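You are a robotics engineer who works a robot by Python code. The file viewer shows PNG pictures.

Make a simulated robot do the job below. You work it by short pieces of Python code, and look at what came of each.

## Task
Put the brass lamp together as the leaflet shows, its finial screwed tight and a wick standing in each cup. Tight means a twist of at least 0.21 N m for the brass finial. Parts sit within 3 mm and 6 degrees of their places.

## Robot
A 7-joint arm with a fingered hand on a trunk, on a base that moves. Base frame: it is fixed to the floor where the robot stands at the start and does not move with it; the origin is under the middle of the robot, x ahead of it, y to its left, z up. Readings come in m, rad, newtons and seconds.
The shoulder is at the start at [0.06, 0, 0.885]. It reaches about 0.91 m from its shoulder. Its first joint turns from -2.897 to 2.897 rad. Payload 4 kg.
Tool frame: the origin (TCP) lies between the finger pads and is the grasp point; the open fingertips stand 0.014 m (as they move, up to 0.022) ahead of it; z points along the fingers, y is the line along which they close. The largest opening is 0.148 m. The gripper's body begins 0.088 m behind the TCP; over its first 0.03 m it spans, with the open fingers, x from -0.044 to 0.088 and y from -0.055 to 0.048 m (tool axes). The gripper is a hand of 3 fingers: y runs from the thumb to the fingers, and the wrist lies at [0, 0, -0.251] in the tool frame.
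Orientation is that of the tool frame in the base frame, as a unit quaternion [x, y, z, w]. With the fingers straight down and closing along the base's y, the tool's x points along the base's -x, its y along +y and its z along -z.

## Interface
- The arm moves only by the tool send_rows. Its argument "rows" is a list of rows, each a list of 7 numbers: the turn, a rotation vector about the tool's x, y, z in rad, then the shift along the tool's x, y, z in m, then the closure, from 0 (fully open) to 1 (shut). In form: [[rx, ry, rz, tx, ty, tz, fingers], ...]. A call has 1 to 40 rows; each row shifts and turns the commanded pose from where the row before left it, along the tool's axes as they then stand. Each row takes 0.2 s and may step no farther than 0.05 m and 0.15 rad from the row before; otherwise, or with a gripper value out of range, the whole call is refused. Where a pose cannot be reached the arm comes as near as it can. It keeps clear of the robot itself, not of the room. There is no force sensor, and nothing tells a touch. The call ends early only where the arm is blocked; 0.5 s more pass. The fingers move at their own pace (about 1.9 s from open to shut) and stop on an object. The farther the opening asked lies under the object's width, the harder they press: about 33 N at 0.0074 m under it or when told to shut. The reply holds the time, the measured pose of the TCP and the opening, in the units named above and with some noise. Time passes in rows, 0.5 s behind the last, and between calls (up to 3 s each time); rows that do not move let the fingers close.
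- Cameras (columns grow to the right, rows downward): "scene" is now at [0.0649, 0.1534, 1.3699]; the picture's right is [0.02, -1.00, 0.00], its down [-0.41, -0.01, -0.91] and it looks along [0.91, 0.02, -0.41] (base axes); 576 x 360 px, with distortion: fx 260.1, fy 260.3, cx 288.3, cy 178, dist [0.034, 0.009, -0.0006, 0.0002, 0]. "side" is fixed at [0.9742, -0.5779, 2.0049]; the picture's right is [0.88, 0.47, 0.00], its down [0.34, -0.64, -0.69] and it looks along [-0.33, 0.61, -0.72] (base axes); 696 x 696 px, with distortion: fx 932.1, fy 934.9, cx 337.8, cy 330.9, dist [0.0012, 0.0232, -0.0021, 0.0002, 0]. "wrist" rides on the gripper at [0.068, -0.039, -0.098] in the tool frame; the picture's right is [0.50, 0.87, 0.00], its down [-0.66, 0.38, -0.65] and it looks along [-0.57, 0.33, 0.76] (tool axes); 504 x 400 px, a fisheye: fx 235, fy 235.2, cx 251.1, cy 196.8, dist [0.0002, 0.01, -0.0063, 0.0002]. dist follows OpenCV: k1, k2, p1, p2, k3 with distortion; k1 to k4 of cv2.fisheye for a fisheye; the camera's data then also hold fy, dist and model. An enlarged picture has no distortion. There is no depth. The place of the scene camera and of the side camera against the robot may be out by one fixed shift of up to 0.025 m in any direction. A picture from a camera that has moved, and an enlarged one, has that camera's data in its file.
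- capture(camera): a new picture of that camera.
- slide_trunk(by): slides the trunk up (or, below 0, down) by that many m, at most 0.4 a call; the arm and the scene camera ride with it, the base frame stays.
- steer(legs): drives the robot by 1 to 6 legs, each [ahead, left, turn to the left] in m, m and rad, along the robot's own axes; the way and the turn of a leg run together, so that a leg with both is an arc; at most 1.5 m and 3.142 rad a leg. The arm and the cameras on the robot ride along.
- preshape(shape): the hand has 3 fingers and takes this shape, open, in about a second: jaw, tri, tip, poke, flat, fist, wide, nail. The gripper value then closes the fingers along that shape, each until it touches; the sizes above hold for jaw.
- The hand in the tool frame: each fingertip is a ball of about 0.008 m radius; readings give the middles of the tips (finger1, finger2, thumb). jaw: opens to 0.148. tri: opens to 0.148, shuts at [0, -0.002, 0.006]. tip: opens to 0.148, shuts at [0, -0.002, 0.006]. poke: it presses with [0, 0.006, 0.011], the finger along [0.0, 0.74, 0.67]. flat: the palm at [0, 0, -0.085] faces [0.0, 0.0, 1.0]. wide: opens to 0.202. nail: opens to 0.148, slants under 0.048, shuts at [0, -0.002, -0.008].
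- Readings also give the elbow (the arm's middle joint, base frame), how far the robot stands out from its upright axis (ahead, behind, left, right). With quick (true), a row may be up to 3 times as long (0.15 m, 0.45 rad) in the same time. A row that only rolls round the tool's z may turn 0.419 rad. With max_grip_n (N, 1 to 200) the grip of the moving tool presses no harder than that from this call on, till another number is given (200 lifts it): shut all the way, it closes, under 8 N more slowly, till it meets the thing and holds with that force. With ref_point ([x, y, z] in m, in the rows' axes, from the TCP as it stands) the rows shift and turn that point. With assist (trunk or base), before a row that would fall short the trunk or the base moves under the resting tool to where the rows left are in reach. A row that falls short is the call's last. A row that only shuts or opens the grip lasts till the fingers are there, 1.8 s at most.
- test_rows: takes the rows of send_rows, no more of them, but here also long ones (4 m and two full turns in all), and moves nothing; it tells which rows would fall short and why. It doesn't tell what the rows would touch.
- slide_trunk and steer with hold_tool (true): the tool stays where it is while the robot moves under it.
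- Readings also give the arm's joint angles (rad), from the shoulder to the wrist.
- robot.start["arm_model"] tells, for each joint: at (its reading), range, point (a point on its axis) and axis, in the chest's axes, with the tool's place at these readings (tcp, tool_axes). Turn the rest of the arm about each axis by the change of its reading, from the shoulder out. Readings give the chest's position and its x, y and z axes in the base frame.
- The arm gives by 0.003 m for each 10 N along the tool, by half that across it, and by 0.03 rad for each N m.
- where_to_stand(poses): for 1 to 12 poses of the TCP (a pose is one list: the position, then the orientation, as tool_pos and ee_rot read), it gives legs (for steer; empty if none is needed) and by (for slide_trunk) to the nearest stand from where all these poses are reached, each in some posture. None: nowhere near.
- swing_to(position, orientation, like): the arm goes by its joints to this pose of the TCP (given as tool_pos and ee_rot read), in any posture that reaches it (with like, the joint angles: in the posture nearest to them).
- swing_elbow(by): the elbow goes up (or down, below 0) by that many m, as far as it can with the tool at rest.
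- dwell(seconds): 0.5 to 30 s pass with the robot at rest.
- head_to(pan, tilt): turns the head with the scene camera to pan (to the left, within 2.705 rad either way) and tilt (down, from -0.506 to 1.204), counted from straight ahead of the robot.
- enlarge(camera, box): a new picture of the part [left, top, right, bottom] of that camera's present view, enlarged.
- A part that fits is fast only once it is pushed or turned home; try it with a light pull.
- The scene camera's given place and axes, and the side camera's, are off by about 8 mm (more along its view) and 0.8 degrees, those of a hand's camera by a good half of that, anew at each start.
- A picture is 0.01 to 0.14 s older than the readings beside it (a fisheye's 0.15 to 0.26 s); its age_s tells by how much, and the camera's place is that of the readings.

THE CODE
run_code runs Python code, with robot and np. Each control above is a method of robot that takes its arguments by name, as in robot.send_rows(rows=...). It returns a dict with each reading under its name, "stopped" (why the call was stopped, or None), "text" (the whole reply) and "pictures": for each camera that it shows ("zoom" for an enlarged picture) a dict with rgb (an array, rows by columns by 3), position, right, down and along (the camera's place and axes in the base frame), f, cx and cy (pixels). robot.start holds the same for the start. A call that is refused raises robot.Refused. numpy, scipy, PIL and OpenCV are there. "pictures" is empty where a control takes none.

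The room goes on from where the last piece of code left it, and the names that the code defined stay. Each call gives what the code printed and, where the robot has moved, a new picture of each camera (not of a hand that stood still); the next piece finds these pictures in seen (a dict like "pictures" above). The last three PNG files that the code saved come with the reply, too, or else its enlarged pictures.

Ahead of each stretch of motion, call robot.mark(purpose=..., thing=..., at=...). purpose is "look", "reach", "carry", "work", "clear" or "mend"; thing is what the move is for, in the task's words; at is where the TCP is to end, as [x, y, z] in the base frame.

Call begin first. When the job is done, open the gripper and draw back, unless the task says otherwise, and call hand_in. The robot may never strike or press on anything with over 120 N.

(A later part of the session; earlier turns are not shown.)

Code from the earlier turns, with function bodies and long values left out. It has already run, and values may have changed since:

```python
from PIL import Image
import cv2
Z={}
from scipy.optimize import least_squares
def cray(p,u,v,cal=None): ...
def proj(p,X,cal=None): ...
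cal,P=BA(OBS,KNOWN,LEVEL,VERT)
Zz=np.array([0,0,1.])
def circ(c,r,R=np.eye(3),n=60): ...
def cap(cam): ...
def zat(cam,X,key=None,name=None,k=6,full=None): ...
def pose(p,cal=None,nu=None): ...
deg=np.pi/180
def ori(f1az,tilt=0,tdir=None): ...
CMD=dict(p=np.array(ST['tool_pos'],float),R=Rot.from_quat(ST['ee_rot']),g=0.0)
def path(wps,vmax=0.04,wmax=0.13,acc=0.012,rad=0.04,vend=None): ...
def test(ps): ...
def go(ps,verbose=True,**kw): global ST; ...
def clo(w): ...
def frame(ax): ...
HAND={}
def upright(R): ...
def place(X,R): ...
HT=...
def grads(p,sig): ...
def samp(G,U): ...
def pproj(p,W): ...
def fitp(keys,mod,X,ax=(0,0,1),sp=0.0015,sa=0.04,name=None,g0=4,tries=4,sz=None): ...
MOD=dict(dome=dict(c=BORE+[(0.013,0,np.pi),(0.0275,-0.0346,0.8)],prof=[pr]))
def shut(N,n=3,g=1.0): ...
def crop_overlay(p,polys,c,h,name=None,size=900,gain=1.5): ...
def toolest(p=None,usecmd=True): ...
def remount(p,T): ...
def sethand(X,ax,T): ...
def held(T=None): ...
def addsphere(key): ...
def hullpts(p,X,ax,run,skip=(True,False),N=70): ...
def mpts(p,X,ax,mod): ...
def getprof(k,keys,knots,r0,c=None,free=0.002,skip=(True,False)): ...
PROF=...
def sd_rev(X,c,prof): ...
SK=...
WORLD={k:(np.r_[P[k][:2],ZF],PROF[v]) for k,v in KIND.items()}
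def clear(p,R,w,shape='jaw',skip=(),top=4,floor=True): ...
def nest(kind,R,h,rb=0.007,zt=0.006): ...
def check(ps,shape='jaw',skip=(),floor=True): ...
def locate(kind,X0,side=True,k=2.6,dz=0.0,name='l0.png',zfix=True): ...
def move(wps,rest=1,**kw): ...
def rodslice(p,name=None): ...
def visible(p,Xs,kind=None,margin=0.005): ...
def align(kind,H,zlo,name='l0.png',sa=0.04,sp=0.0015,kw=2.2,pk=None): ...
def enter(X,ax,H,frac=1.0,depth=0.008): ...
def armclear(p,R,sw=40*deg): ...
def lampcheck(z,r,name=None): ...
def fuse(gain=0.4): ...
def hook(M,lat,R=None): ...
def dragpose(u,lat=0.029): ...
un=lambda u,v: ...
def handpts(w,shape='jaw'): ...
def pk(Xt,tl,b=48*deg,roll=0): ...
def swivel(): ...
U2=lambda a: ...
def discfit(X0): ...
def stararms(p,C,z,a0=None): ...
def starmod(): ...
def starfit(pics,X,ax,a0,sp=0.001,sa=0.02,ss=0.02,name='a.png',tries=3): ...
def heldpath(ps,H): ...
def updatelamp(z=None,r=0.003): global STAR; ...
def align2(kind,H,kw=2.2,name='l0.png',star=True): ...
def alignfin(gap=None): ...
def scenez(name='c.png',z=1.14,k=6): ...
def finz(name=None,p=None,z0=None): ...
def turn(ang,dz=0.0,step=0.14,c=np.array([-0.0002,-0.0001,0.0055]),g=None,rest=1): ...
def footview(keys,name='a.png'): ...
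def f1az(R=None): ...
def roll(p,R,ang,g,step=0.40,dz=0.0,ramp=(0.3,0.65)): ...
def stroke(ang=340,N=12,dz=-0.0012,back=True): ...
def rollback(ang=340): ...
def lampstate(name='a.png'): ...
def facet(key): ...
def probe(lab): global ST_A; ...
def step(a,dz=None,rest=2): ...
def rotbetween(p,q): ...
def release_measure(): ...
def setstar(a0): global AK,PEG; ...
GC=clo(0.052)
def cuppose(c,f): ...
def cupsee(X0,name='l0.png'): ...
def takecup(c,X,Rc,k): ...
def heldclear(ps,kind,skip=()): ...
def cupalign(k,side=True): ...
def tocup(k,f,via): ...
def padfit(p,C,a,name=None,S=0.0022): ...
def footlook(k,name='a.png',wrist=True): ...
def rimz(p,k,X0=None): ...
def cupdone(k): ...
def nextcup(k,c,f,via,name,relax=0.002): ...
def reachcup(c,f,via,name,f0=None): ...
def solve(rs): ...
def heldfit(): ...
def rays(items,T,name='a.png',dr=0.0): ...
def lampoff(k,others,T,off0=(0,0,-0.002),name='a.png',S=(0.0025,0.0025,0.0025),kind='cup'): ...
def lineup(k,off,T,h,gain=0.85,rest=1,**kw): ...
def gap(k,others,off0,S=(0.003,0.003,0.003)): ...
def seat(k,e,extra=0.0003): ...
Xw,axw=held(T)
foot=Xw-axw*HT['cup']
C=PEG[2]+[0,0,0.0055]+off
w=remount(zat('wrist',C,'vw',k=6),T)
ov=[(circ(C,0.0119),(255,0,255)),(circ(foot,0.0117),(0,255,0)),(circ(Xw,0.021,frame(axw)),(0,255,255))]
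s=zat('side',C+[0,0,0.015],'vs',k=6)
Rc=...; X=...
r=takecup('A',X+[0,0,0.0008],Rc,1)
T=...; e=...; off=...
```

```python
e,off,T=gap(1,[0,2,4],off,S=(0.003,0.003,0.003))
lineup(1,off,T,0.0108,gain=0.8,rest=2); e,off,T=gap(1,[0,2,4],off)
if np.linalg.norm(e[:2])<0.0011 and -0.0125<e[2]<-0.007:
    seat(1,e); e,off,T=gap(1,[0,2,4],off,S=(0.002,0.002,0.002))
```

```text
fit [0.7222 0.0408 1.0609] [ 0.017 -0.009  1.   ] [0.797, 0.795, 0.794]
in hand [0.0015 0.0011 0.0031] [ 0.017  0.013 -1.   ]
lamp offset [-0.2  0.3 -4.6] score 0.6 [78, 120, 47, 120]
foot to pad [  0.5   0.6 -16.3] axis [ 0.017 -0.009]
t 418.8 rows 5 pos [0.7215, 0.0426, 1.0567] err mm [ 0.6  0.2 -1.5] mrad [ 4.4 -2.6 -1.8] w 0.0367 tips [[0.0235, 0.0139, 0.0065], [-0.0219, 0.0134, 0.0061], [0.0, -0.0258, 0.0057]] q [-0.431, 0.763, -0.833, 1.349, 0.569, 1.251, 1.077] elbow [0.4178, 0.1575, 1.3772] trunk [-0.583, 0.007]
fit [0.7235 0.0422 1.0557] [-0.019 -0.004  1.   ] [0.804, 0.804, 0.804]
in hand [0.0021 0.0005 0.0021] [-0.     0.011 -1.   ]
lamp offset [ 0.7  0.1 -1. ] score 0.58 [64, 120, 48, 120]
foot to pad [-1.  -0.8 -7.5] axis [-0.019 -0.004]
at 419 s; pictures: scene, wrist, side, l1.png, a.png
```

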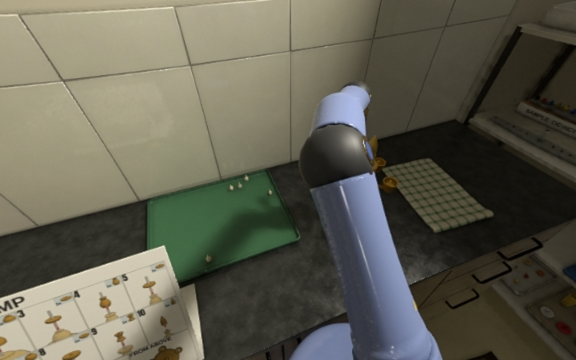

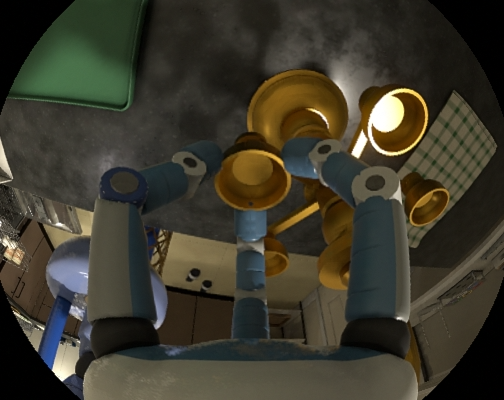

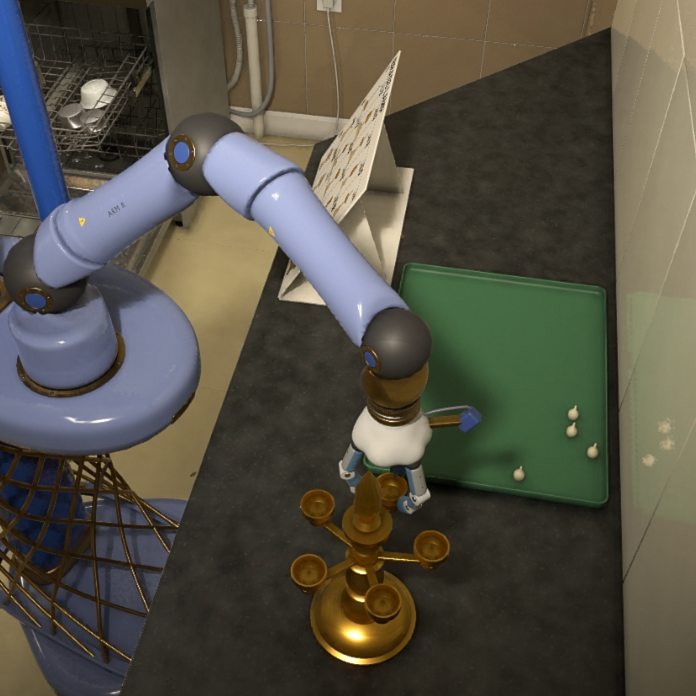

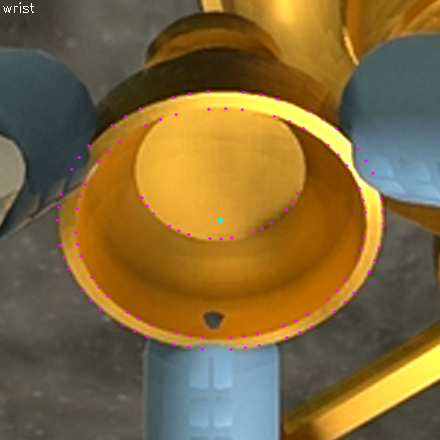

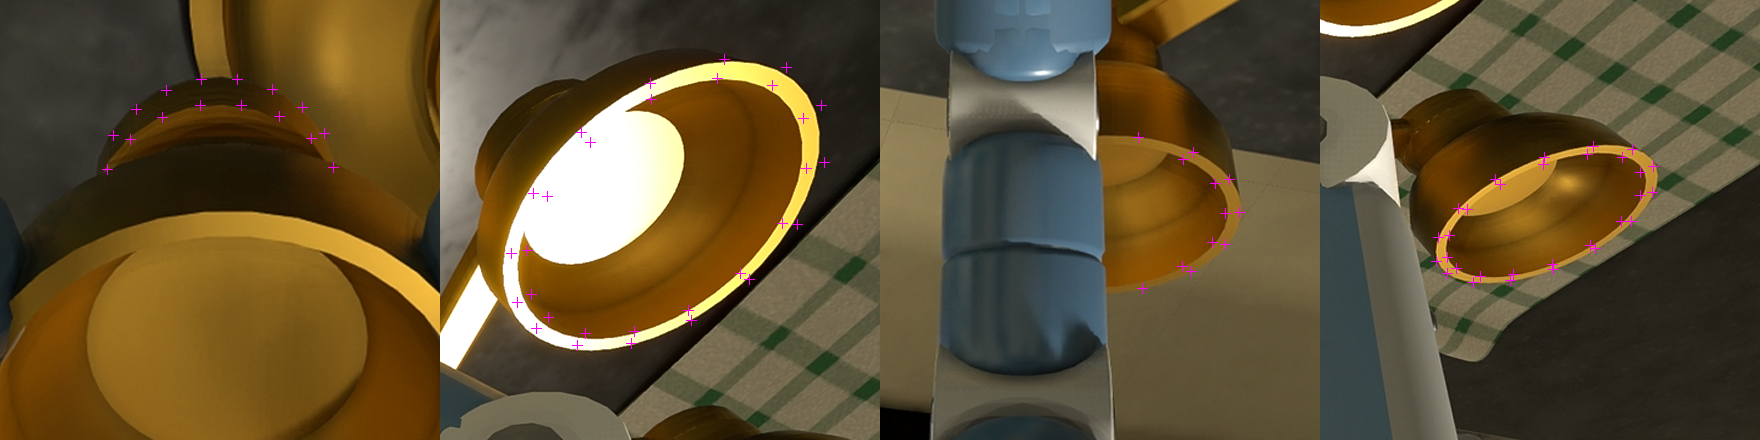

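```python
seat(1,e*[1.15,1.15,1]); e,off,T=gap(1,[0,2,4],off,S=(0.002,0.002,0.002))
for n in ('w1','w2','w3','w4','w5'): print(n,P[n].round(4))
print(MOD['wick'])
```

```text
t 420.0 rows 5 pos [0.721, 0.0423, 1.051] err mm [0.9 0.5 0.5] mrad [ 4.4 -2.6 -1.8] w 0.035 tips [[0.022, 0.0122, 0.0047], [-0.0192, 0.0112, 0.0051], [0.0003, -0.0221, 0.0052]] q [-0.431, 0.768, -0.827, 1.363, 0.572, 1.236, 1.072] elbow [0.4195, 0.1549, 1.3723] trunk [-0.583, 0.007]
fit [0.7225 0.0416 1.0479] [ 0.003 -0.025  1.   ] [0.703, 0.703, 0.702]
in hand [0.0015 0.0009 0.0029] [ 0.02   0.032 -0.999]
lamp offset [ 1.   0.2 -0.6] score 0.55 [51, 120, 50, 120]
foot to pad [ 1.  -0.7  0.6] axis [ 0.003 -0.025]
w1 [0.8711 0.4152 0.8917]
w2 [0.8795 0.3818 0.8917]
w3 [0.92   0.3585 0.8917]
w4 [0.8356 0.2667 0.8918]
w5 [0.5772 0.4561 0.8917]
{'c': [(0.001, 0, 3.141592653589793), (0.008, -0.0175, 1.5)], 'prof': [array([[ 0.0033, -0.0105],
       [ 0.0056, -0.014 ],
       [ 0.008 , -0.0175],
       [ 0.0076, -0.025 ],
       [ 0.0033, -0.0282]])]}
at 420 s; pictures: scene, wrist, side, l1.png, a.png
```

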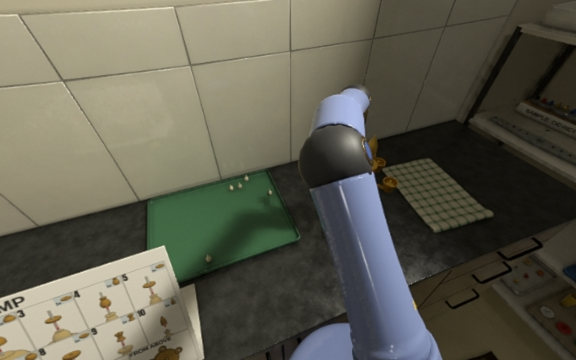

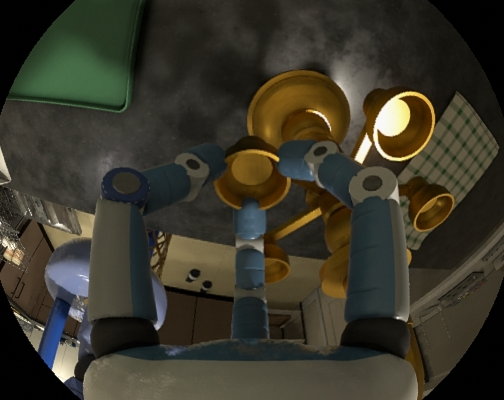

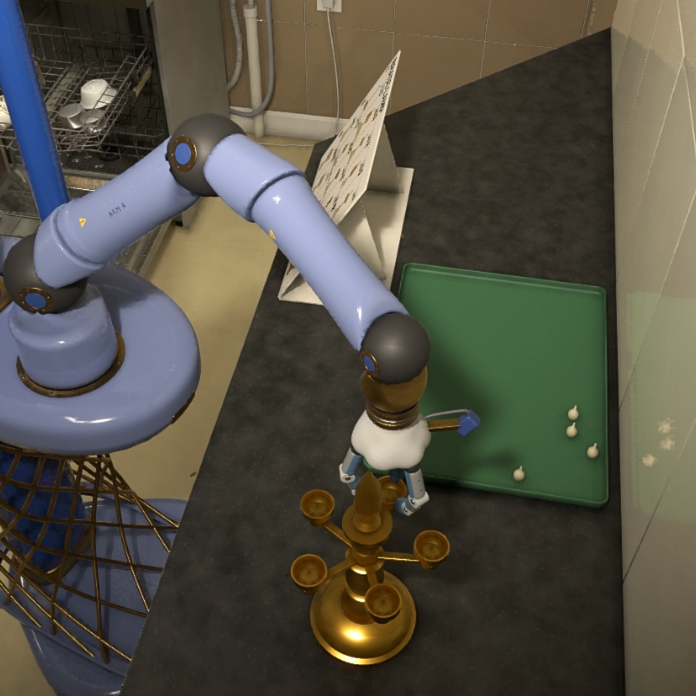

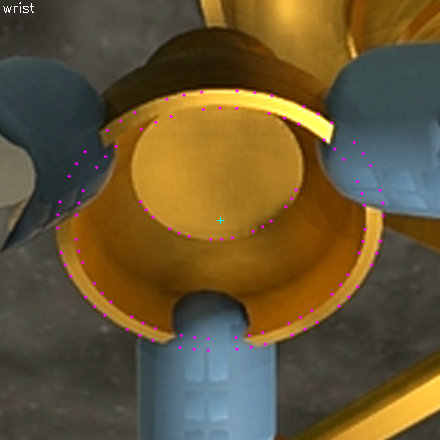

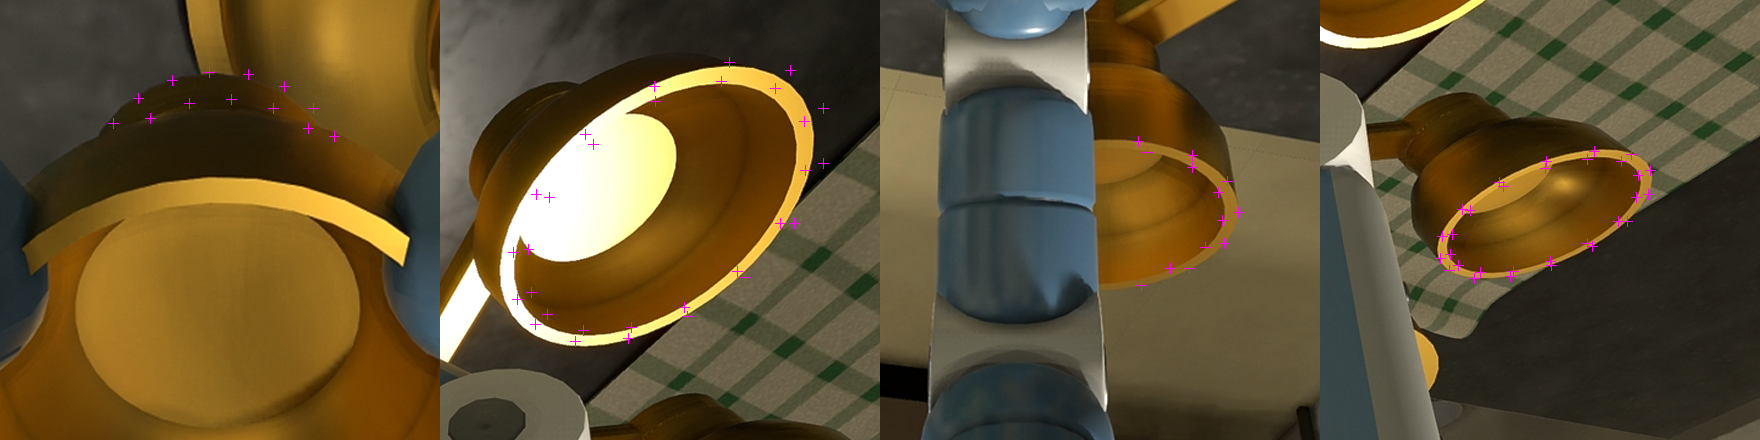

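```python
ims=[]
for n in ('w1','w2','w3','w4'):
    s=zat('side',P[n]-[0,0,0.014],'s'+n,k=12); ims.append(crop_overlay(s,[],proj(s,P[n]-[0,0,0.016]),np.ptp(proj(s,circ(P[n],0.022))[:,0])/2,size=440,gain=1.3))
im2=[]
for n in ('w1','w2','w3','w4'):
    s=zat('scene',P[n]-[0,0,0.014],'c'+n,k=12); im2.append(crop_overlay(s,[],proj(s,P[n]-[0,0,0.016]),np.ptp(proj(s,circ(P[n],0.022))[:,0])/2,size=440,gain=1.3))
Image.fromarray(np.vstack([np.hstack(ims),np.hstack(im2)])).save('a.png')
```

```text
at 420 s; pictures: a.png
```

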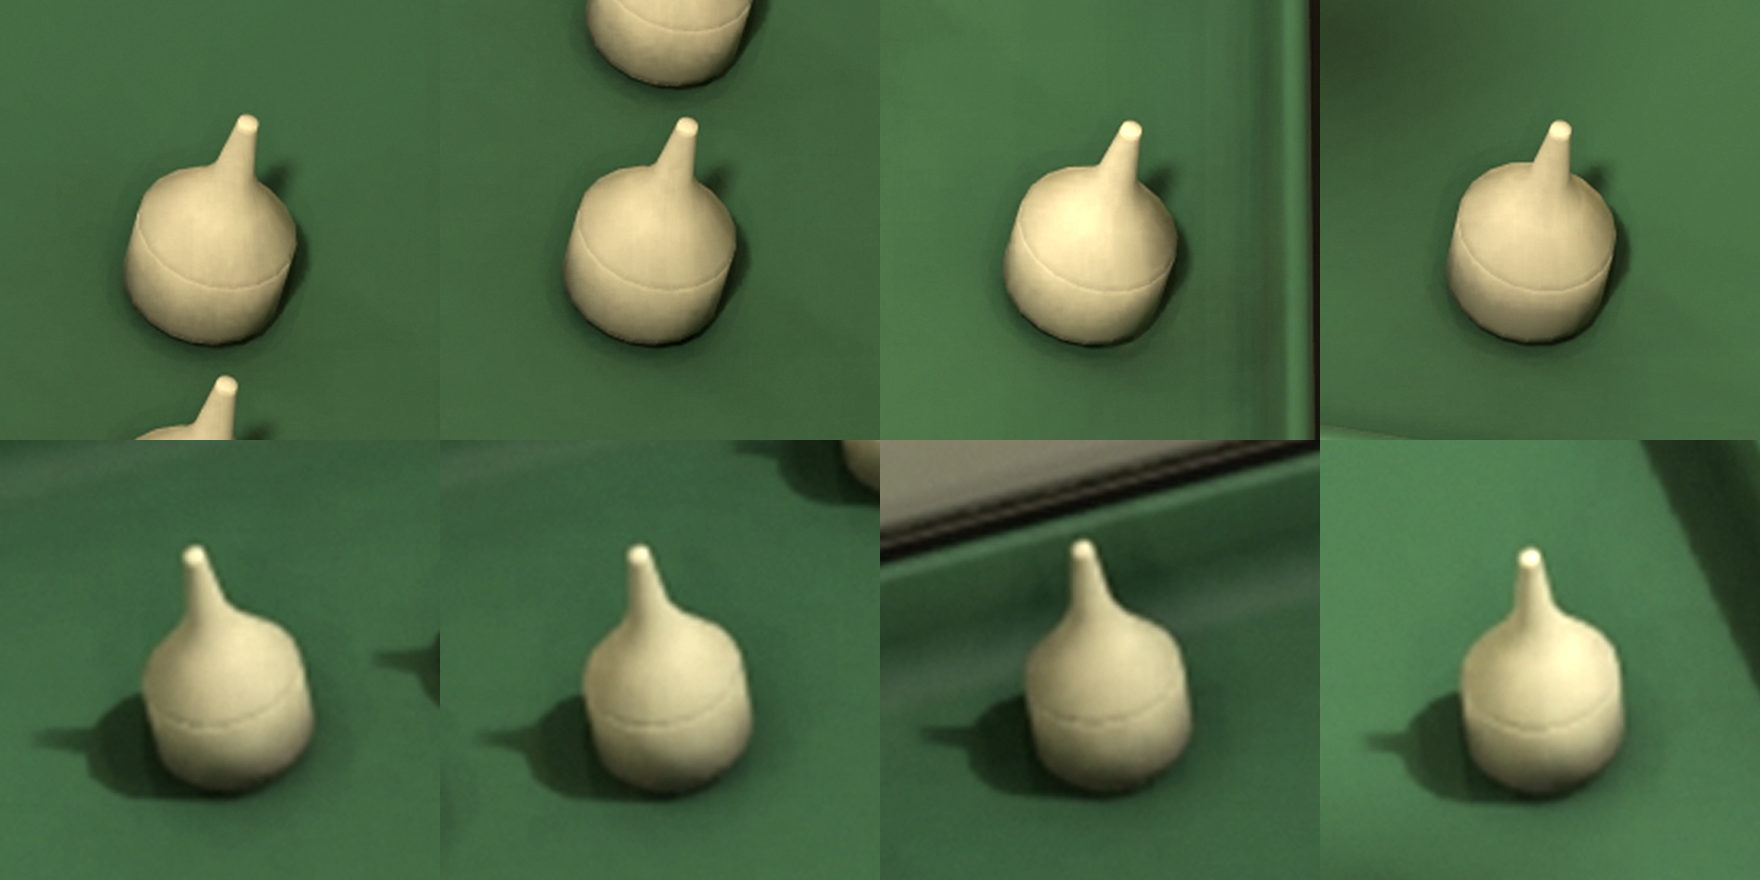

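```python
from scipy.optimize import minimize
from scipy.ndimage import distance_transform_edt as edt
def wmask(p):
    im=p['rgb'].astype(np.float32); im=cv2.GaussianBlur(im,(0,0),0.7); return (im[...,0]-0.80*im[...,1])
def wcontour(p,X,R=0.02):
    m=wmask(p)>1.5; n,lab=cv2.connectedComponents(m.astype(np.uint8)); u,v=proj(p,X-[0,0,0.017]); L=lab[int(v),int(u)]
    cs,_=cv2.findContours((lab==L).astype(np.uint8),cv2.RETR_EXTERNAL,cv2.CHAIN_APPROX_NONE); return max(cs,key=len)[:,0].astype(float)
def raydist(p,uv,foot,ax,pr):
    "smallest signed distance of each pixel's ray to the body of revolution"
    o,_=pose(p); D=np.array([cray(p,*q)[1] for q in uv]) if not isinstance(uv,tuple) else uv[0]; D=D/np.linalg.norm(D,axis=1)[:,None]
    t=((foot+ax*0.014-o)@D.T)[:,None]+np.linspace(-0.018,0.018,121); Wp=o+D[:,None]*t[...,None]-foot; h=Wp@ax; r=np.linalg.norm(Wp-h[...,None]*ax,axis=-1)
    return sd_rev(np.stack([r,0*r,h],-1).reshape(-1,3),np.zeros(3),pr).reshape(r.shape).min(1)
data=[]
for n in ('w1','w2','w3','w4'):
    for c in 'sc':
        p=Z[c+n]; uv=wcontour(p,P[n])[::3]; data.append((n,p,(np.array([cray(p,*q)[1] for q in uv]),),uv))
def prof(x): return [(x[0],0),(x[1],x[2]),(x[3],x[4]),(x[5],x[6]),(x[7],x[8]),(x[9],x[10])]
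x0=np.array([7,8.3,3,7.9,10.7,5.6,14,2.2,17.5,1.0,28.2])*1e-3
def res(x):
    pr=prof(x[:11]); out=[]
    for i,(n,p,D,uv) in enumerate(data):
        out.append(raydist(p,D,np.r_[P[n][:2]+x[11+2*i:13+2*i],P[n][2]-0.0282],Zz,pr))
    return np.r_[np.concatenate(out),(x[:11]-x0)*0.1]*1e3
s=least_squares(res,np.r_[x0,np.zeros(16)],x_scale=1e-3,diff_step=None,loss='soft_l1',f_scale=0.15,max_nfev=25)
print((np.array(prof(s.x))*1e3).round(2),(s.x[11:].reshape(-1,2)*1e3).round(1),np.abs(s.fun).mean()); print(SK['jaw'])
```

```text
[[ 6.63  0.  ]
 [ 7.95  1.92]
 [ 8.05 10.72]
 [ 4.33 15.4 ]
 [ 2.03 19.75]
 [ 1.05 27.94]] [[-0.1  0.2]
 [ 0.1  0.1]
 [-0.1  0.1]
 [ 0.1  0. ]
 [ 0.   0. ]
 [ 0.5 -0.1]
 [-0.2  0.2]
 [-0.2  0.1]] 0.0631281584659147
[[ 0.008   0.006   0.026  -0.006   0.038  -0.036 ]
 [ 0.029   0.006   0.044  -0.009   0.054  -0.042 ]
 [ 0.0435  0.006   0.056  -0.012   0.062  -0.045 ]
 [ 0.082   0.006   0.08   -0.016   0.069  -0.047 ]]
at 420 s; pictures: none, as the robot has not moved
```

```python
PROF['wick']=[(0.0066,0),(0.008,0.0019),(0.00805,0.0107),(0.0043,0.0154),(0.002,0.01975),(0.00105,0.028)]; HT['wick']=0.028
for n in ('w1','w2','w3','w4','w5'): WORLD[n]=(np.r_[P[n][:2],P[n][2]-0.028],PROF['wick'])
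MOD['wick']={'c':[(0.00105,0,np.pi),(0.00805,-0.0173,1.5)],'prof':[np.array([[0.0043,-0.0126],[0.00805,-0.0173],[0.008,-0.0261],[0.0066,-0.028]])]}
GW=clo(0.026)
Rw=ori(0*deg); G=P['w5']+[0,0,0.002]
robot.mark(purpose="clear", thing="cup (step 11)", at=[float(a) for a in CMD['p']+[0,0,0.035]])
go([(CMD['p']+[0,0,0.0004],CMD['R'],1.0),(CMD['p']+[0,0,0.0004],CMD['R'],GC)],max_grip_n=200); cupdone(1)
p0=CMD['p'].copy()
ps=path([(p0+[0,0,0.033],CMD['R'],GC,0.016),([0.70,0.13,1.088],ori(-22*deg),GC),([0.615,0.37,1.0],ori(-5*deg),GW),(G+[0,0,0.06],Rw,GW),(G+[0,0,0.016],Rw,GW)],vmax=0.042,wmax=0.145,acc=0.009,rad=0.05); ps+=[ps[-1]]*2
m=check(ps); r=test(ps)
if 'every row' in r['text'] and m>3:
    robot.mark(purpose="reach", thing="wick (step 12)", at=list(map(float,G))); go(ps); fuse()
    for k in (1,2,3,4,0): rimz(zat('side',PEG[k]+[0,0,0.03],'vs',k=6),k)
    w=zat('wrist',P['w5']-[0,0,0.014],'vw',k=5); w=remount(w,(CMD['p']+[0,0,-0.0005],CMD['R']))
    X,ax=fitp([w],MOD['wick'],P['w5'],sa=1e-4,sp=0.002,tries=3,name='l0.png'); print('seen - map',((X-P['w5'])*1e3).round(1))
```

```text
t 421.6 rows 2 pos [0.7209, 0.0423, 1.0506] err mm [ 0.8  0.5 -0.3] mrad [ 4.4 -2.6 -1.8] w 0.0522 tips [[0.0292, 0.0174, 0.0064], [-0.0298, 0.0167, 0.0066], [0.0008, -0.0337, 0.0058]] q [-0.431, 0.768, -0.827, 1.363, 0.572, 1.234, 1.072] elbow [0.4195, 0.1549, 1.3723] trunk [-0.583, 0.007]
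rows 20 reach 0.5664 [('L_cup1', (3.9, 'f1.0', 0)), ('w5', (15.3, 'f2.0', 17)), ('L_fin', (17.3, 'palm', 0)), ('L_cup2', (18.9, 'f2.1', 0)), ('L_cup0', (22.4, 'f1.1', 0))]
every row is in reach
fingertips at the last pose, as now bent (base frame): [[0.61, 0.456, 0.903], [0.56, 0.427, 0.903], [0.56, 0.486, 0.903]]
t 425.7 rows 20 pos [0.5763, 0.4574, 0.9074] err mm [-0.9  1.3 -2.3] mrad [-1.9 -0.5 -1.6] w 0.0251 tips [[0.018, 0.0104, 0.0054], [-0.0177, 0.0093, 0.0053], [-0.0001, -0.0212, 0.0054]] q [-1.141, 0.956, -0.618, 1.41, 0.609, 0.97, 1.424] elbow [0.3195, 0.3337, 1.3183] trunk [-0.583, 0.007]
resync [-0.9  1.3 -1.2] [-1.1 -0.9 -0.8]
cup 1 rim: side offset mm 0.03 height mm -0.29 score 0.67
cup 2 rim: side offset mm 0.18 height mm -1.56 score 0.89
cup 3 rim: side offset mm -0.14 height mm 0.06 score 0.88
cup 4 rim: side offset mm -0.63 height mm -1.67 score 0.77
cup 0 rim: side offset mm 0.34 height mm 0.38 score 0.89
fit [0.5774 0.454  0.8899] [-0.001 -0.004  1.   ] [0.721, 0.72, 0.719]
seen - map [ 0.1 -2.1 -1.8]
at 426 s; pictures: scene, wrist, side, l0.png
```

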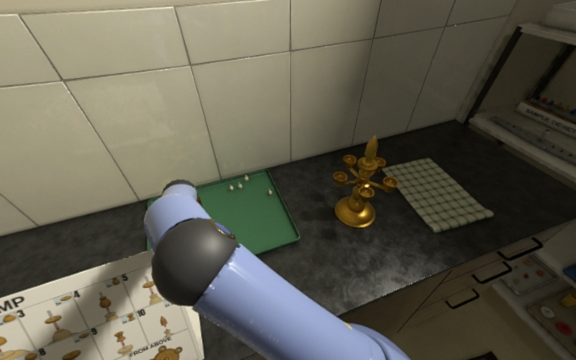

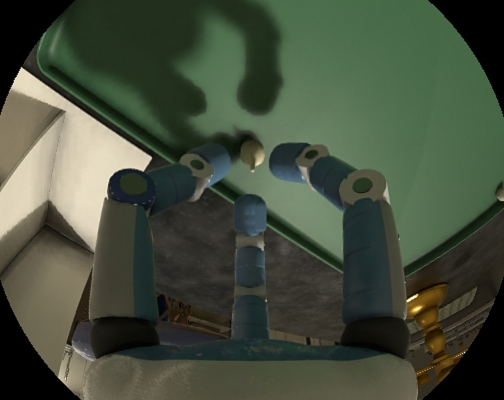

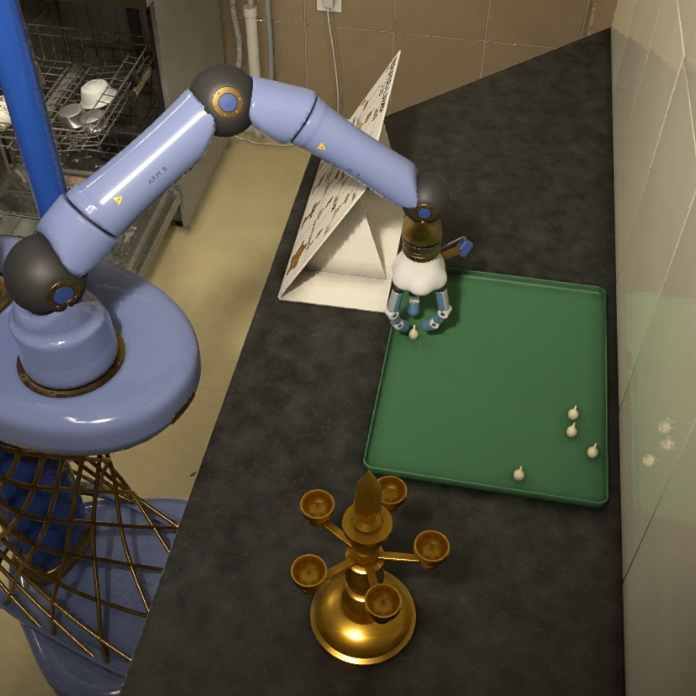

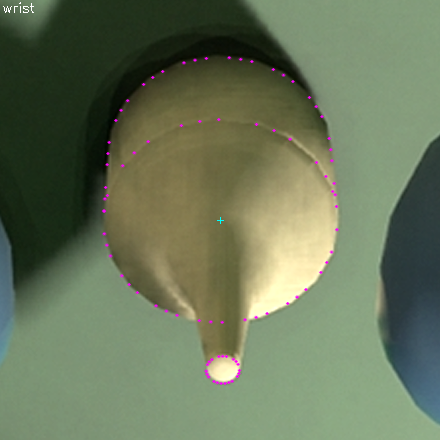

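```python
GN=clo(0.016)
G=X+[0,0,0.002]
move([(G,Rw,GN)],vmax=0.006,acc=0.004,rest=2)
def wicksee(X0,ax0=(0,0,1),sa=1e-4,sp=0.0012,name='l0.png',side=True):
    T=(CMD['p']+[0,0,-0.0005],CMD['R']); w=remount(zat('wrist',X0-np.array(ax0)*0.012,'vw',k=5),T)
    X,ax=fitp([w],MOD['wick'],X0,ax0,sa=sa,sp=sp,tries=3,name=name); print('top in tool',(T[1].inv().apply(X-T[0])*1e3).round(1),'axis in tool',T[1].inv().apply(ax).round(3))
    if side:
        s=zat('side',X0,'vs',k=10); Image.fromarray(np.hstack([np.array(Image.open(name)),crop_overlay(w,[],proj(w,X-ax*0.008),250,size=440,gain=1.2),crop_overlay(s,[],proj(s,X0-[0,0,0.005]),np.ptp(proj(s,circ(X0,0.032))[:,0])/2,size=440,gain=1.6)])).save(name)
    return X,ax
X,ax=wicksee(X)
```

```text
t 427.4 rows 6 pos [0.5762, 0.4546, 0.8909] err mm [-1.2  0.6 -1. ] mrad [-1.9 -0.5 -1.6] w 0.0157 tips [[0.0136, 0.0071, 0.0057], [-0.0145, 0.0084, 0.0057], [-0.0005, -0.0169, 0.0062]] q [-1.129, 0.983, -0.6, 1.415, 0.621, 0.937, 1.412] elbow [0.3244, 0.3337, 1.3081] trunk [-0.583, 0.007]
fit [0.5772 0.4543 0.8907] [-0.001  0.     1.   ] [0.44, 0.439, 0.439]
top in tool [ 0.  -0.4  0.8] axis in tool [-0.001 -0.001 -1.   ]
at 427 s; pictures: scene, wrist, side, l0.png
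```

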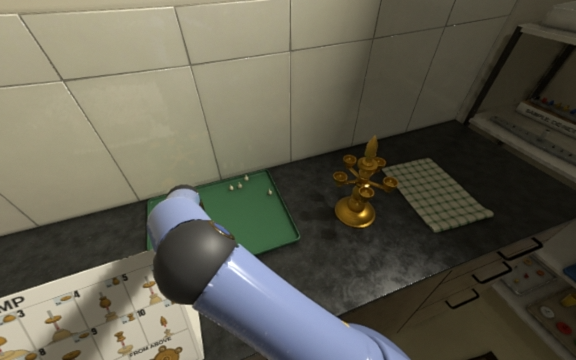

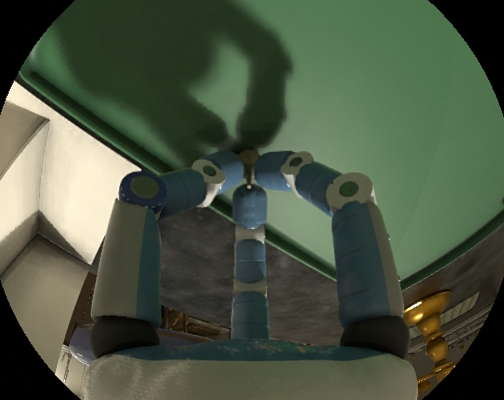

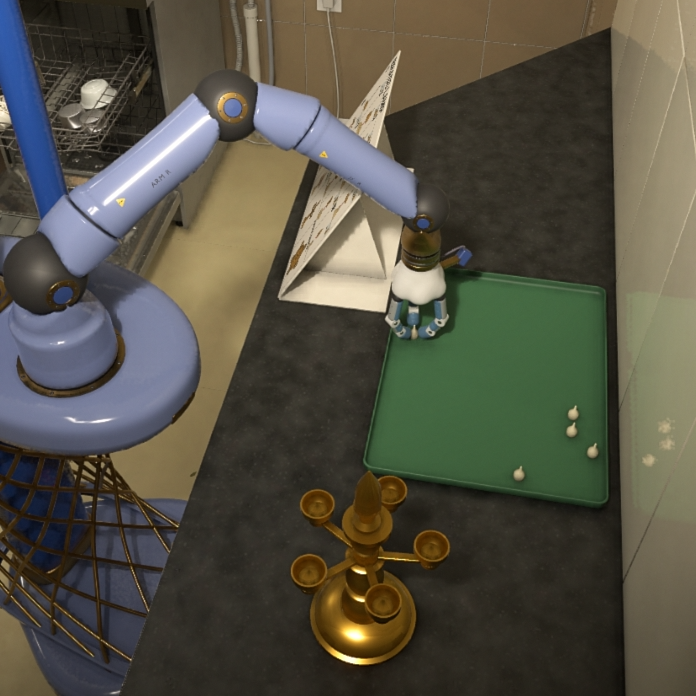

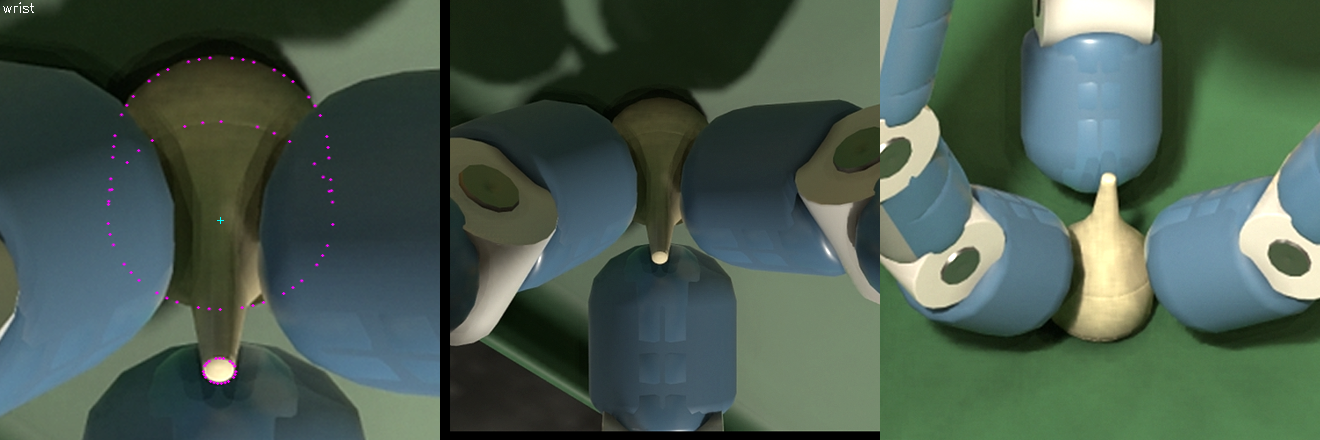

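```python
shut(5,n=2); X1,ax1=wicksee(X,sa=0.03)
```

```text
t 428.7 rows 2 pos [0.5762, 0.4545, 0.8913] err mm [-1.2  0.5 -0.6] mrad [-1.9 -0.5 -1.6] w 0.0017 tips [[0.0067, 0.004, 0.0062], [-0.007, 0.0039, 0.006], [-0.0001, -0.0091, 0.0063]] q [-1.129, 0.981, -0.602, 1.415, 0.621, 0.937, 1.414] elbow [0.3244, 0.3337, 1.3081] trunk [-0.583, 0.007]
fit [0.5743 0.4486 0.883 ] [-0.04  -0.085  0.996] [0.407, 0.407, 0.402]
top in tool [-5.4  3.1  8.5] axis in tool [-0.077  0.053 -0.996]
at 429 s; pictures: scene, wrist, side, l0.png
```

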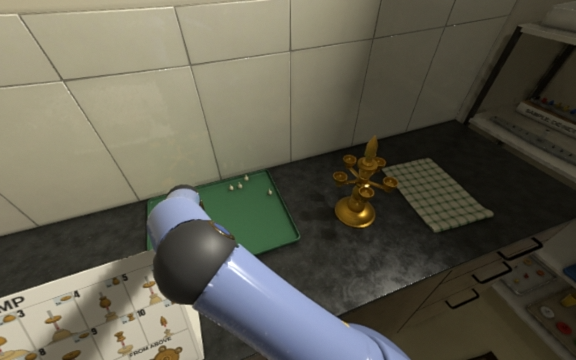

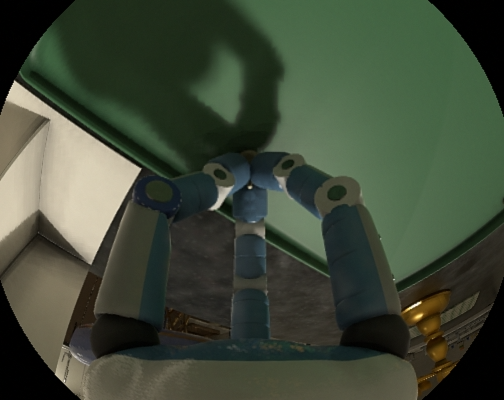

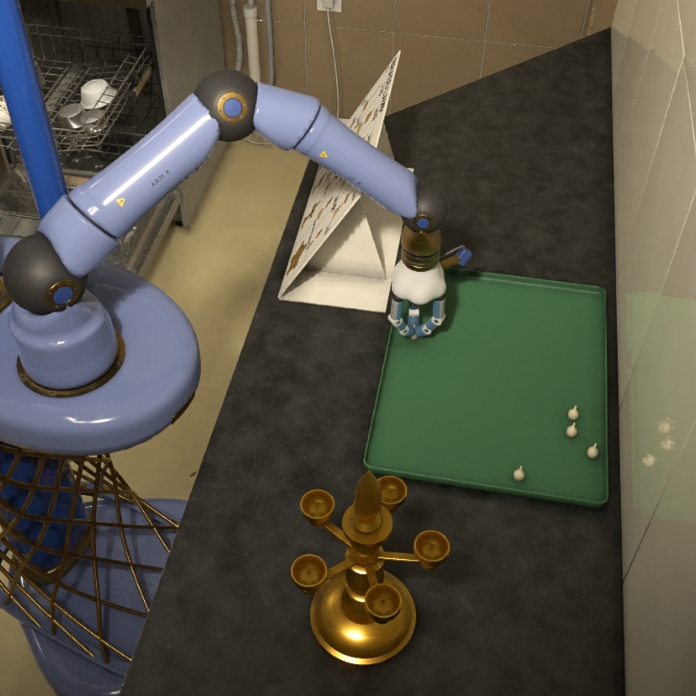

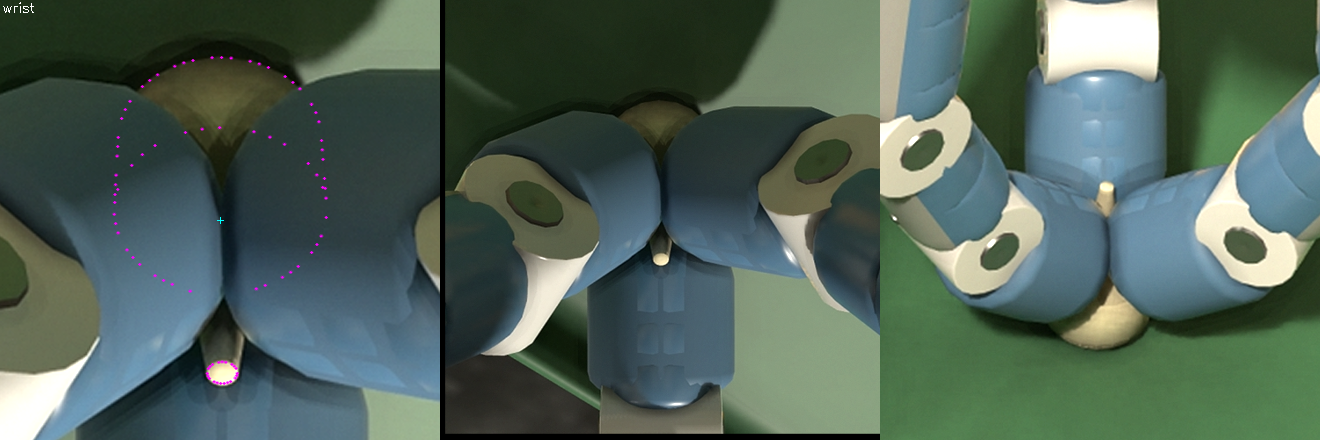

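```python
del WORLD['w5']; robot.mark(purpose="carry", thing="wick (step 12)", at=[float(a) for a in PEG[0]+[0,0,0.05]])
move([(CMD['p']+[0,0,0.018],Rw,1.0)],vmax=0.007,acc=0.004,rest=1)
def wicklook(name='l0.png'):
    T=(CMD['p']+[0,0,-0.0005],CMD['R']); X0=T[0]+T[1].apply([0,0,0.013]); w=remount(zat('wrist',X0,'vw',k=5),T); s=zat('side',X0,'vs',k=10); c=zat('scene',X0,'vc',k=8)
    Image.fromarray(np.hstack([crop_overlay(w,[],proj(w,X0),160,size=560,gain=1.3)]+[crop_overlay(p,[],proj(p,X0),np.ptp(proj(p,circ(X0,0.032))[:,0])/2,size=560,gain=1.6) for p in (s,c)])).save(name); return w,s,T
w,s,T=wicklook()
```

```text
t 429.9 rows 5 pos [0.5782, 0.4531, 0.9104] err mm [ 0.8 -0.9  0.5] mrad [ 0.5 -1.9 -1.6] w 0.0019 tips [[0.0067, 0.004, 0.0062], [-0.007, 0.0039, 0.006], [-0.0005, -0.0074, 0.0048]] q [-1.134, 0.949, -0.614, 1.414, 0.602, 0.97, 1.422] elbow [0.3226, 0.3293, 1.3191] trunk [-0.583, 0.007]
at 430 s; pictures: scene, wrist, side, l0.png
```

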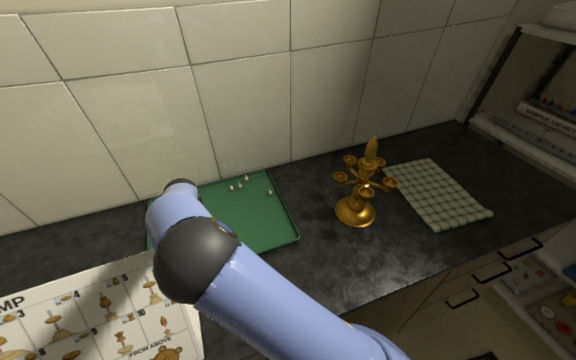

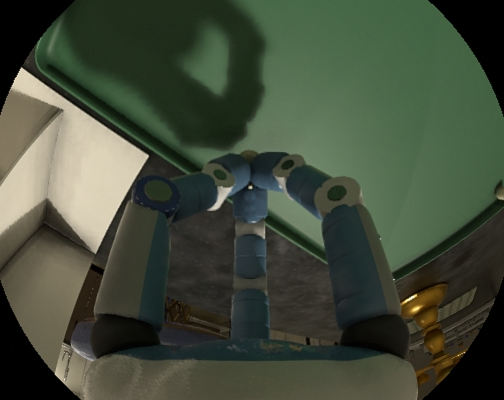

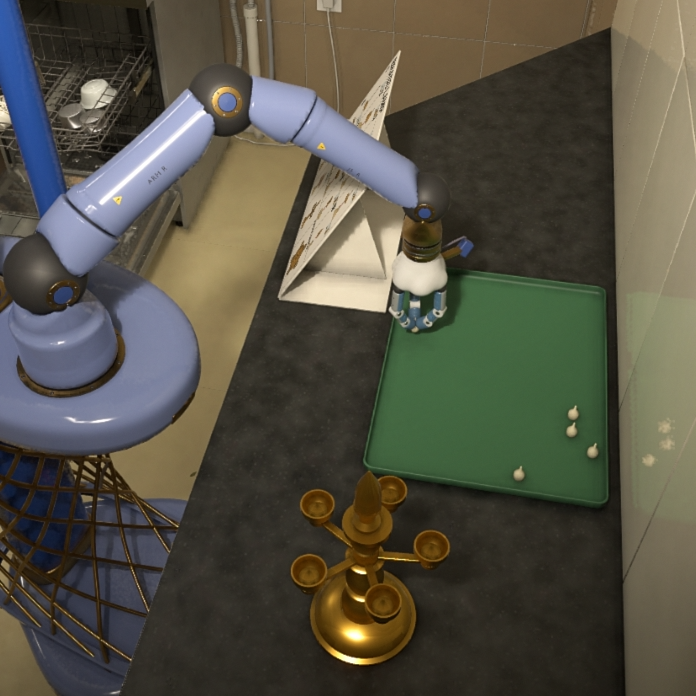

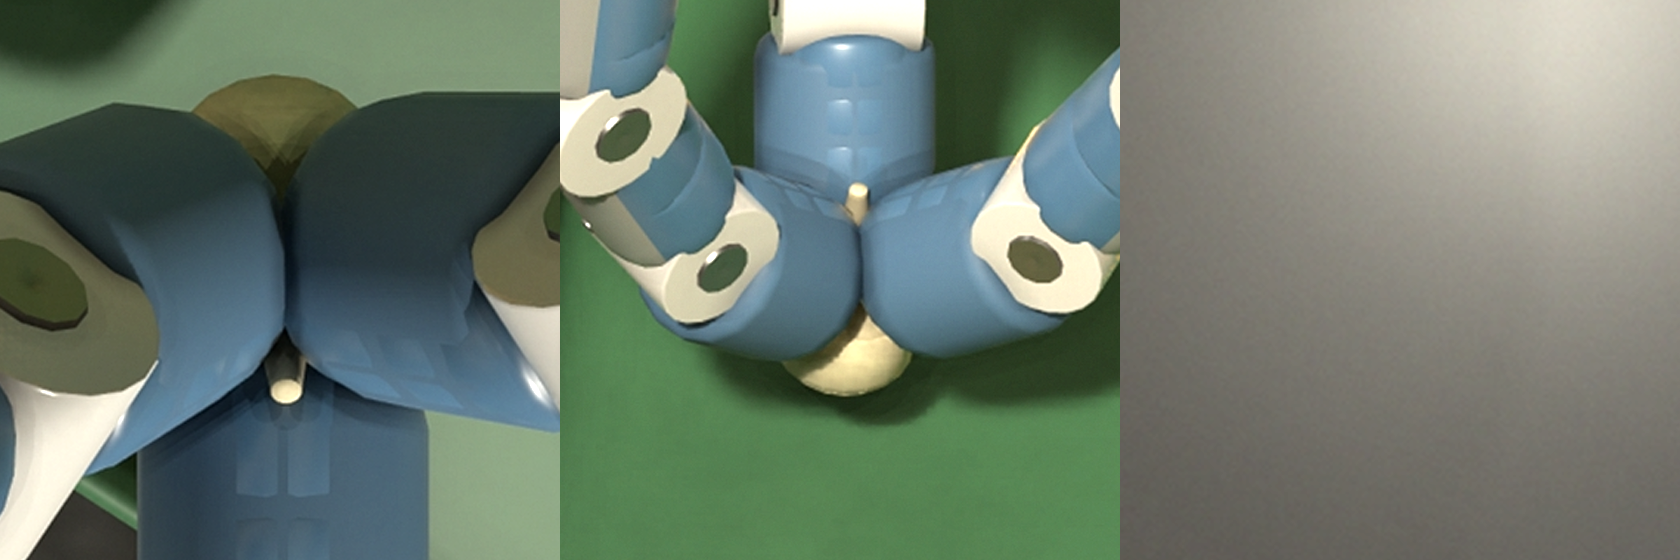

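```python
GC0=np.array([0,-0.0003,0.006])
def wickfit(name='l0.png',S=0.12,a0=None,n=25):
    "the held wick: its axis runs through the middle of the fingertips; top disc and lower edge are fitted"
    T=toolest(cap('wrist')); w=remount(zat('wrist',T[0]+T[1].apply([0,0,0.013]),'vw',k=5),T); o,_=pose(w)
    a0=HAND['a'] if a0 is None else np.array(a0,float); an=np.linspace(0,2*np.pi,16,endpoint=False); oc=T[1].inv().apply(o-T[0]); b0=np.arctan2(oc[1],oc[0]); ab=b0+np.linspace(-0.6,0.6,21)
    def model(C):
        A=np.c_[C[:,:2],-np.sqrt(1-(C[:,:2]**2).sum(1))]; top=GC0+np.c_[C[:,3:5],0*C[:,0]]+A*C[:,2:3]; u=np.array([1.,0,0])-A*A[:,:1]; u/=np.linalg.norm(u,axis=1)[:,None]; v=np.cross(-A,u)
        def ring(a,r,d): return top[:,None]-A[:,None]*d+r*(np.cos(a)[None,:,None]*u[:,None]+np.sin(a)[None,:,None]*v[:,None]),-np.sin(a)[None,:,None]*u[:,None]+np.cos(a)[None,:,None]*v[:,None]
        W1,T1=ring(an,0.00105,0); W2,T2=ring(ab,0.008,0.0261); M=T[1].as_matrix(); return T[0]+np.concatenate([W1,W2],1)@M.T,np.concatenate([T1,T2],1)@M.T,top,A
    def sc(C,sig):
        W,Tn,_,_=model(C); E=pproj(w,W); t=pproj(w,W+1e-4*Tn)-E; t/=np.linalg.norm(t,axis=-1,keepdims=True); G=samp(grads(w,sig),E); g=np.linalg.norm(G[...,:3]*t[...,1:]-G[...,3:]*t[...,:1],axis=-1); g=g/(g+10)
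        return 0.5*g[:,:16].mean(1)+0.5*g[:,16:].mean(1)-0.01*(C[:,3:5]**2).sum(1)/0.0004**2
    rng=np.random.default_rng(0); best=[]
    for tr in range(4):
        sd=np.array([S,S,0.002,0.0003,0.0003]); m=np.r_[a0[:2],0.0045,0,0]+(rng.normal(size=5)*sd*0.4 if tr else 0); Cov=np.diag(sd**2)
        for it in range(14):
            C=m+rng.normal(size=(1500 if it<2 else 400,5))@np.linalg.cholesky(Cov+np.diag((sd*0.01)**2)).T; C[:,:2]=np.clip(C[:,:2],-0.65,0.65); v=sc(C,2.5 if it<3 else 1.2); E=C[np.argsort(-v)[:24]]; Cov=(E-m).T@(E-m)/24; m=E.mean(0)
        best.append((sc(m[None],1.2)[0],m))
    best.sort(key=lambda b:-b[0]); m=best[0][1]; W,_,top,A=model(m[None]); HAND.update(h=top[0],a=A[0])
    print('wick in hand: top',(top[0]*1e3).round(1),'axis',A[0].round(3),[round(b[0],2) for b in best])
    crop_overlay(w,[(x,(255,0,255)) for x in W[0][::3]],proj(w,T[0]+T[1].apply([0,0,0.013])),150,name,size=500,gain=1.3); return T
HAND.update(h=np.array([0,0,0.001]),a=np.array([0,0,-1.])); wickfit()
ZC=0.0348-0.014   # cup floor over the star's underside
def tocupw(k,f,via,tilt=None):
    p1,R1=place(PEG[k]+[0,0,0.0348+0.002+0.028],ori(f*deg)); p0=CMD['p'].copy(); f0=f1az()
    pts=[p0+[0,0,0.05]]+[np.array(v) for v in via]+[p1+[0,0,0.009],p1]; L=np.r_[0,np.cumsum([np.linalg.norm(b-a) for a,b in zip(pts[:-1],pts[1:])])]; u=np.clip(L/max(L[-3],1e-6),0,1)
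    wps=[(q,upright(ori((f0+(f-f0)*a)*deg)),1.0) for q,a in zip(pts,u)]; wps[0]=wps[0]+(0.022,); wps[-1]=wps[-1]+(0.008,)
    ps=path(wps,vmax=0.034,wmax=0.13,acc=0.007,rad=0.05); ps+=[ps[-1]]*2
    m=check(ps,floor=False); m2=heldclear(ps,'wick',skip=('L_cup%d'%k,)); r=test(ps); return ps,('every row' in r['text'] and m>3 and m2>3)
ps,ok=tocupw(0,7,[(0.67,0.29,1.04),(0.775,0.09,1.092)])
if ok and np.linalg.norm(HAND['a'][:2])<0.08:
    go(ps); fuse(); T=wickfit('l1.png',S=0.05); off=lampoff(0,[4,1,3],T,S=(0.004,0.004,0.004),kind='wick'); Xw,axw=held(T); print('foot to floor',((PEG[0]+[0,0,ZC]+off-(Xw-axw*0.028))*1e3).round(1),axw.round(3))
```

```text
wick in hand: top [0.2 0.2 0.6] axis [ 0.006  0.032 -0.999] [np.float64(0.76), np.float64(0.76), np.float64(0.76), np.float64(0.76)]
rows 25 reach 0.6468 [('L_cup0', (16.3, 'th.0', 22)), ('L_fin', (20.0, 'palm', 22)), ('L_dish', (21.2, 'f2.1', 22)), ('L_spool', (26.7, 'f2.1', 19)), ('rim', (38.7, 'f2.0', 0))]
held part clears 23.4 ('L_pad0', 22)
every row is in reach
fingertips at the last pose, as now bent (base frame): [[0.808, -0.006, 1.073], [0.797, -0.014, 1.073], [0.796, -0.001, 1.074]]
t 435.0 rows 25 pos [0.799, -0.0076, 1.0795] err mm [-1.  -0.9 -0.3] mrad [-2.4 -3.  -2.3] w 0.002 tips [[0.0068, 0.0029, 0.006], [-0.0059, 0.0033, 0.0061], [-0.0005, -0.0074, 0.0048]] q [-0.086, 0.998, -0.642, 0.705, 0.513, 1.515, 0.616] elbow [0.477, 0.0804, 1.3074] trunk [-0.583, 0.007]
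resync [-0.2 -1.1 -0.1] [-1.4 -3.1 -2.3]
wick in hand: top [0.2 0.1 1.2] axis [ 0.008  0.032 -0.999] [np.float64(0.85), np.float64(0.85), np.float64(0.85), np.float64(0.85)]
lamp offset [ 0.8  0.1 -0.2] score 0.47 [56, 50, 120, 52]
foot to floor [  1.1   0.6 -15.4] [-0.001  0.003  1.   ]
at 435 s; pictures: scene, wrist, side, l0.png, l1.png, a.png
```

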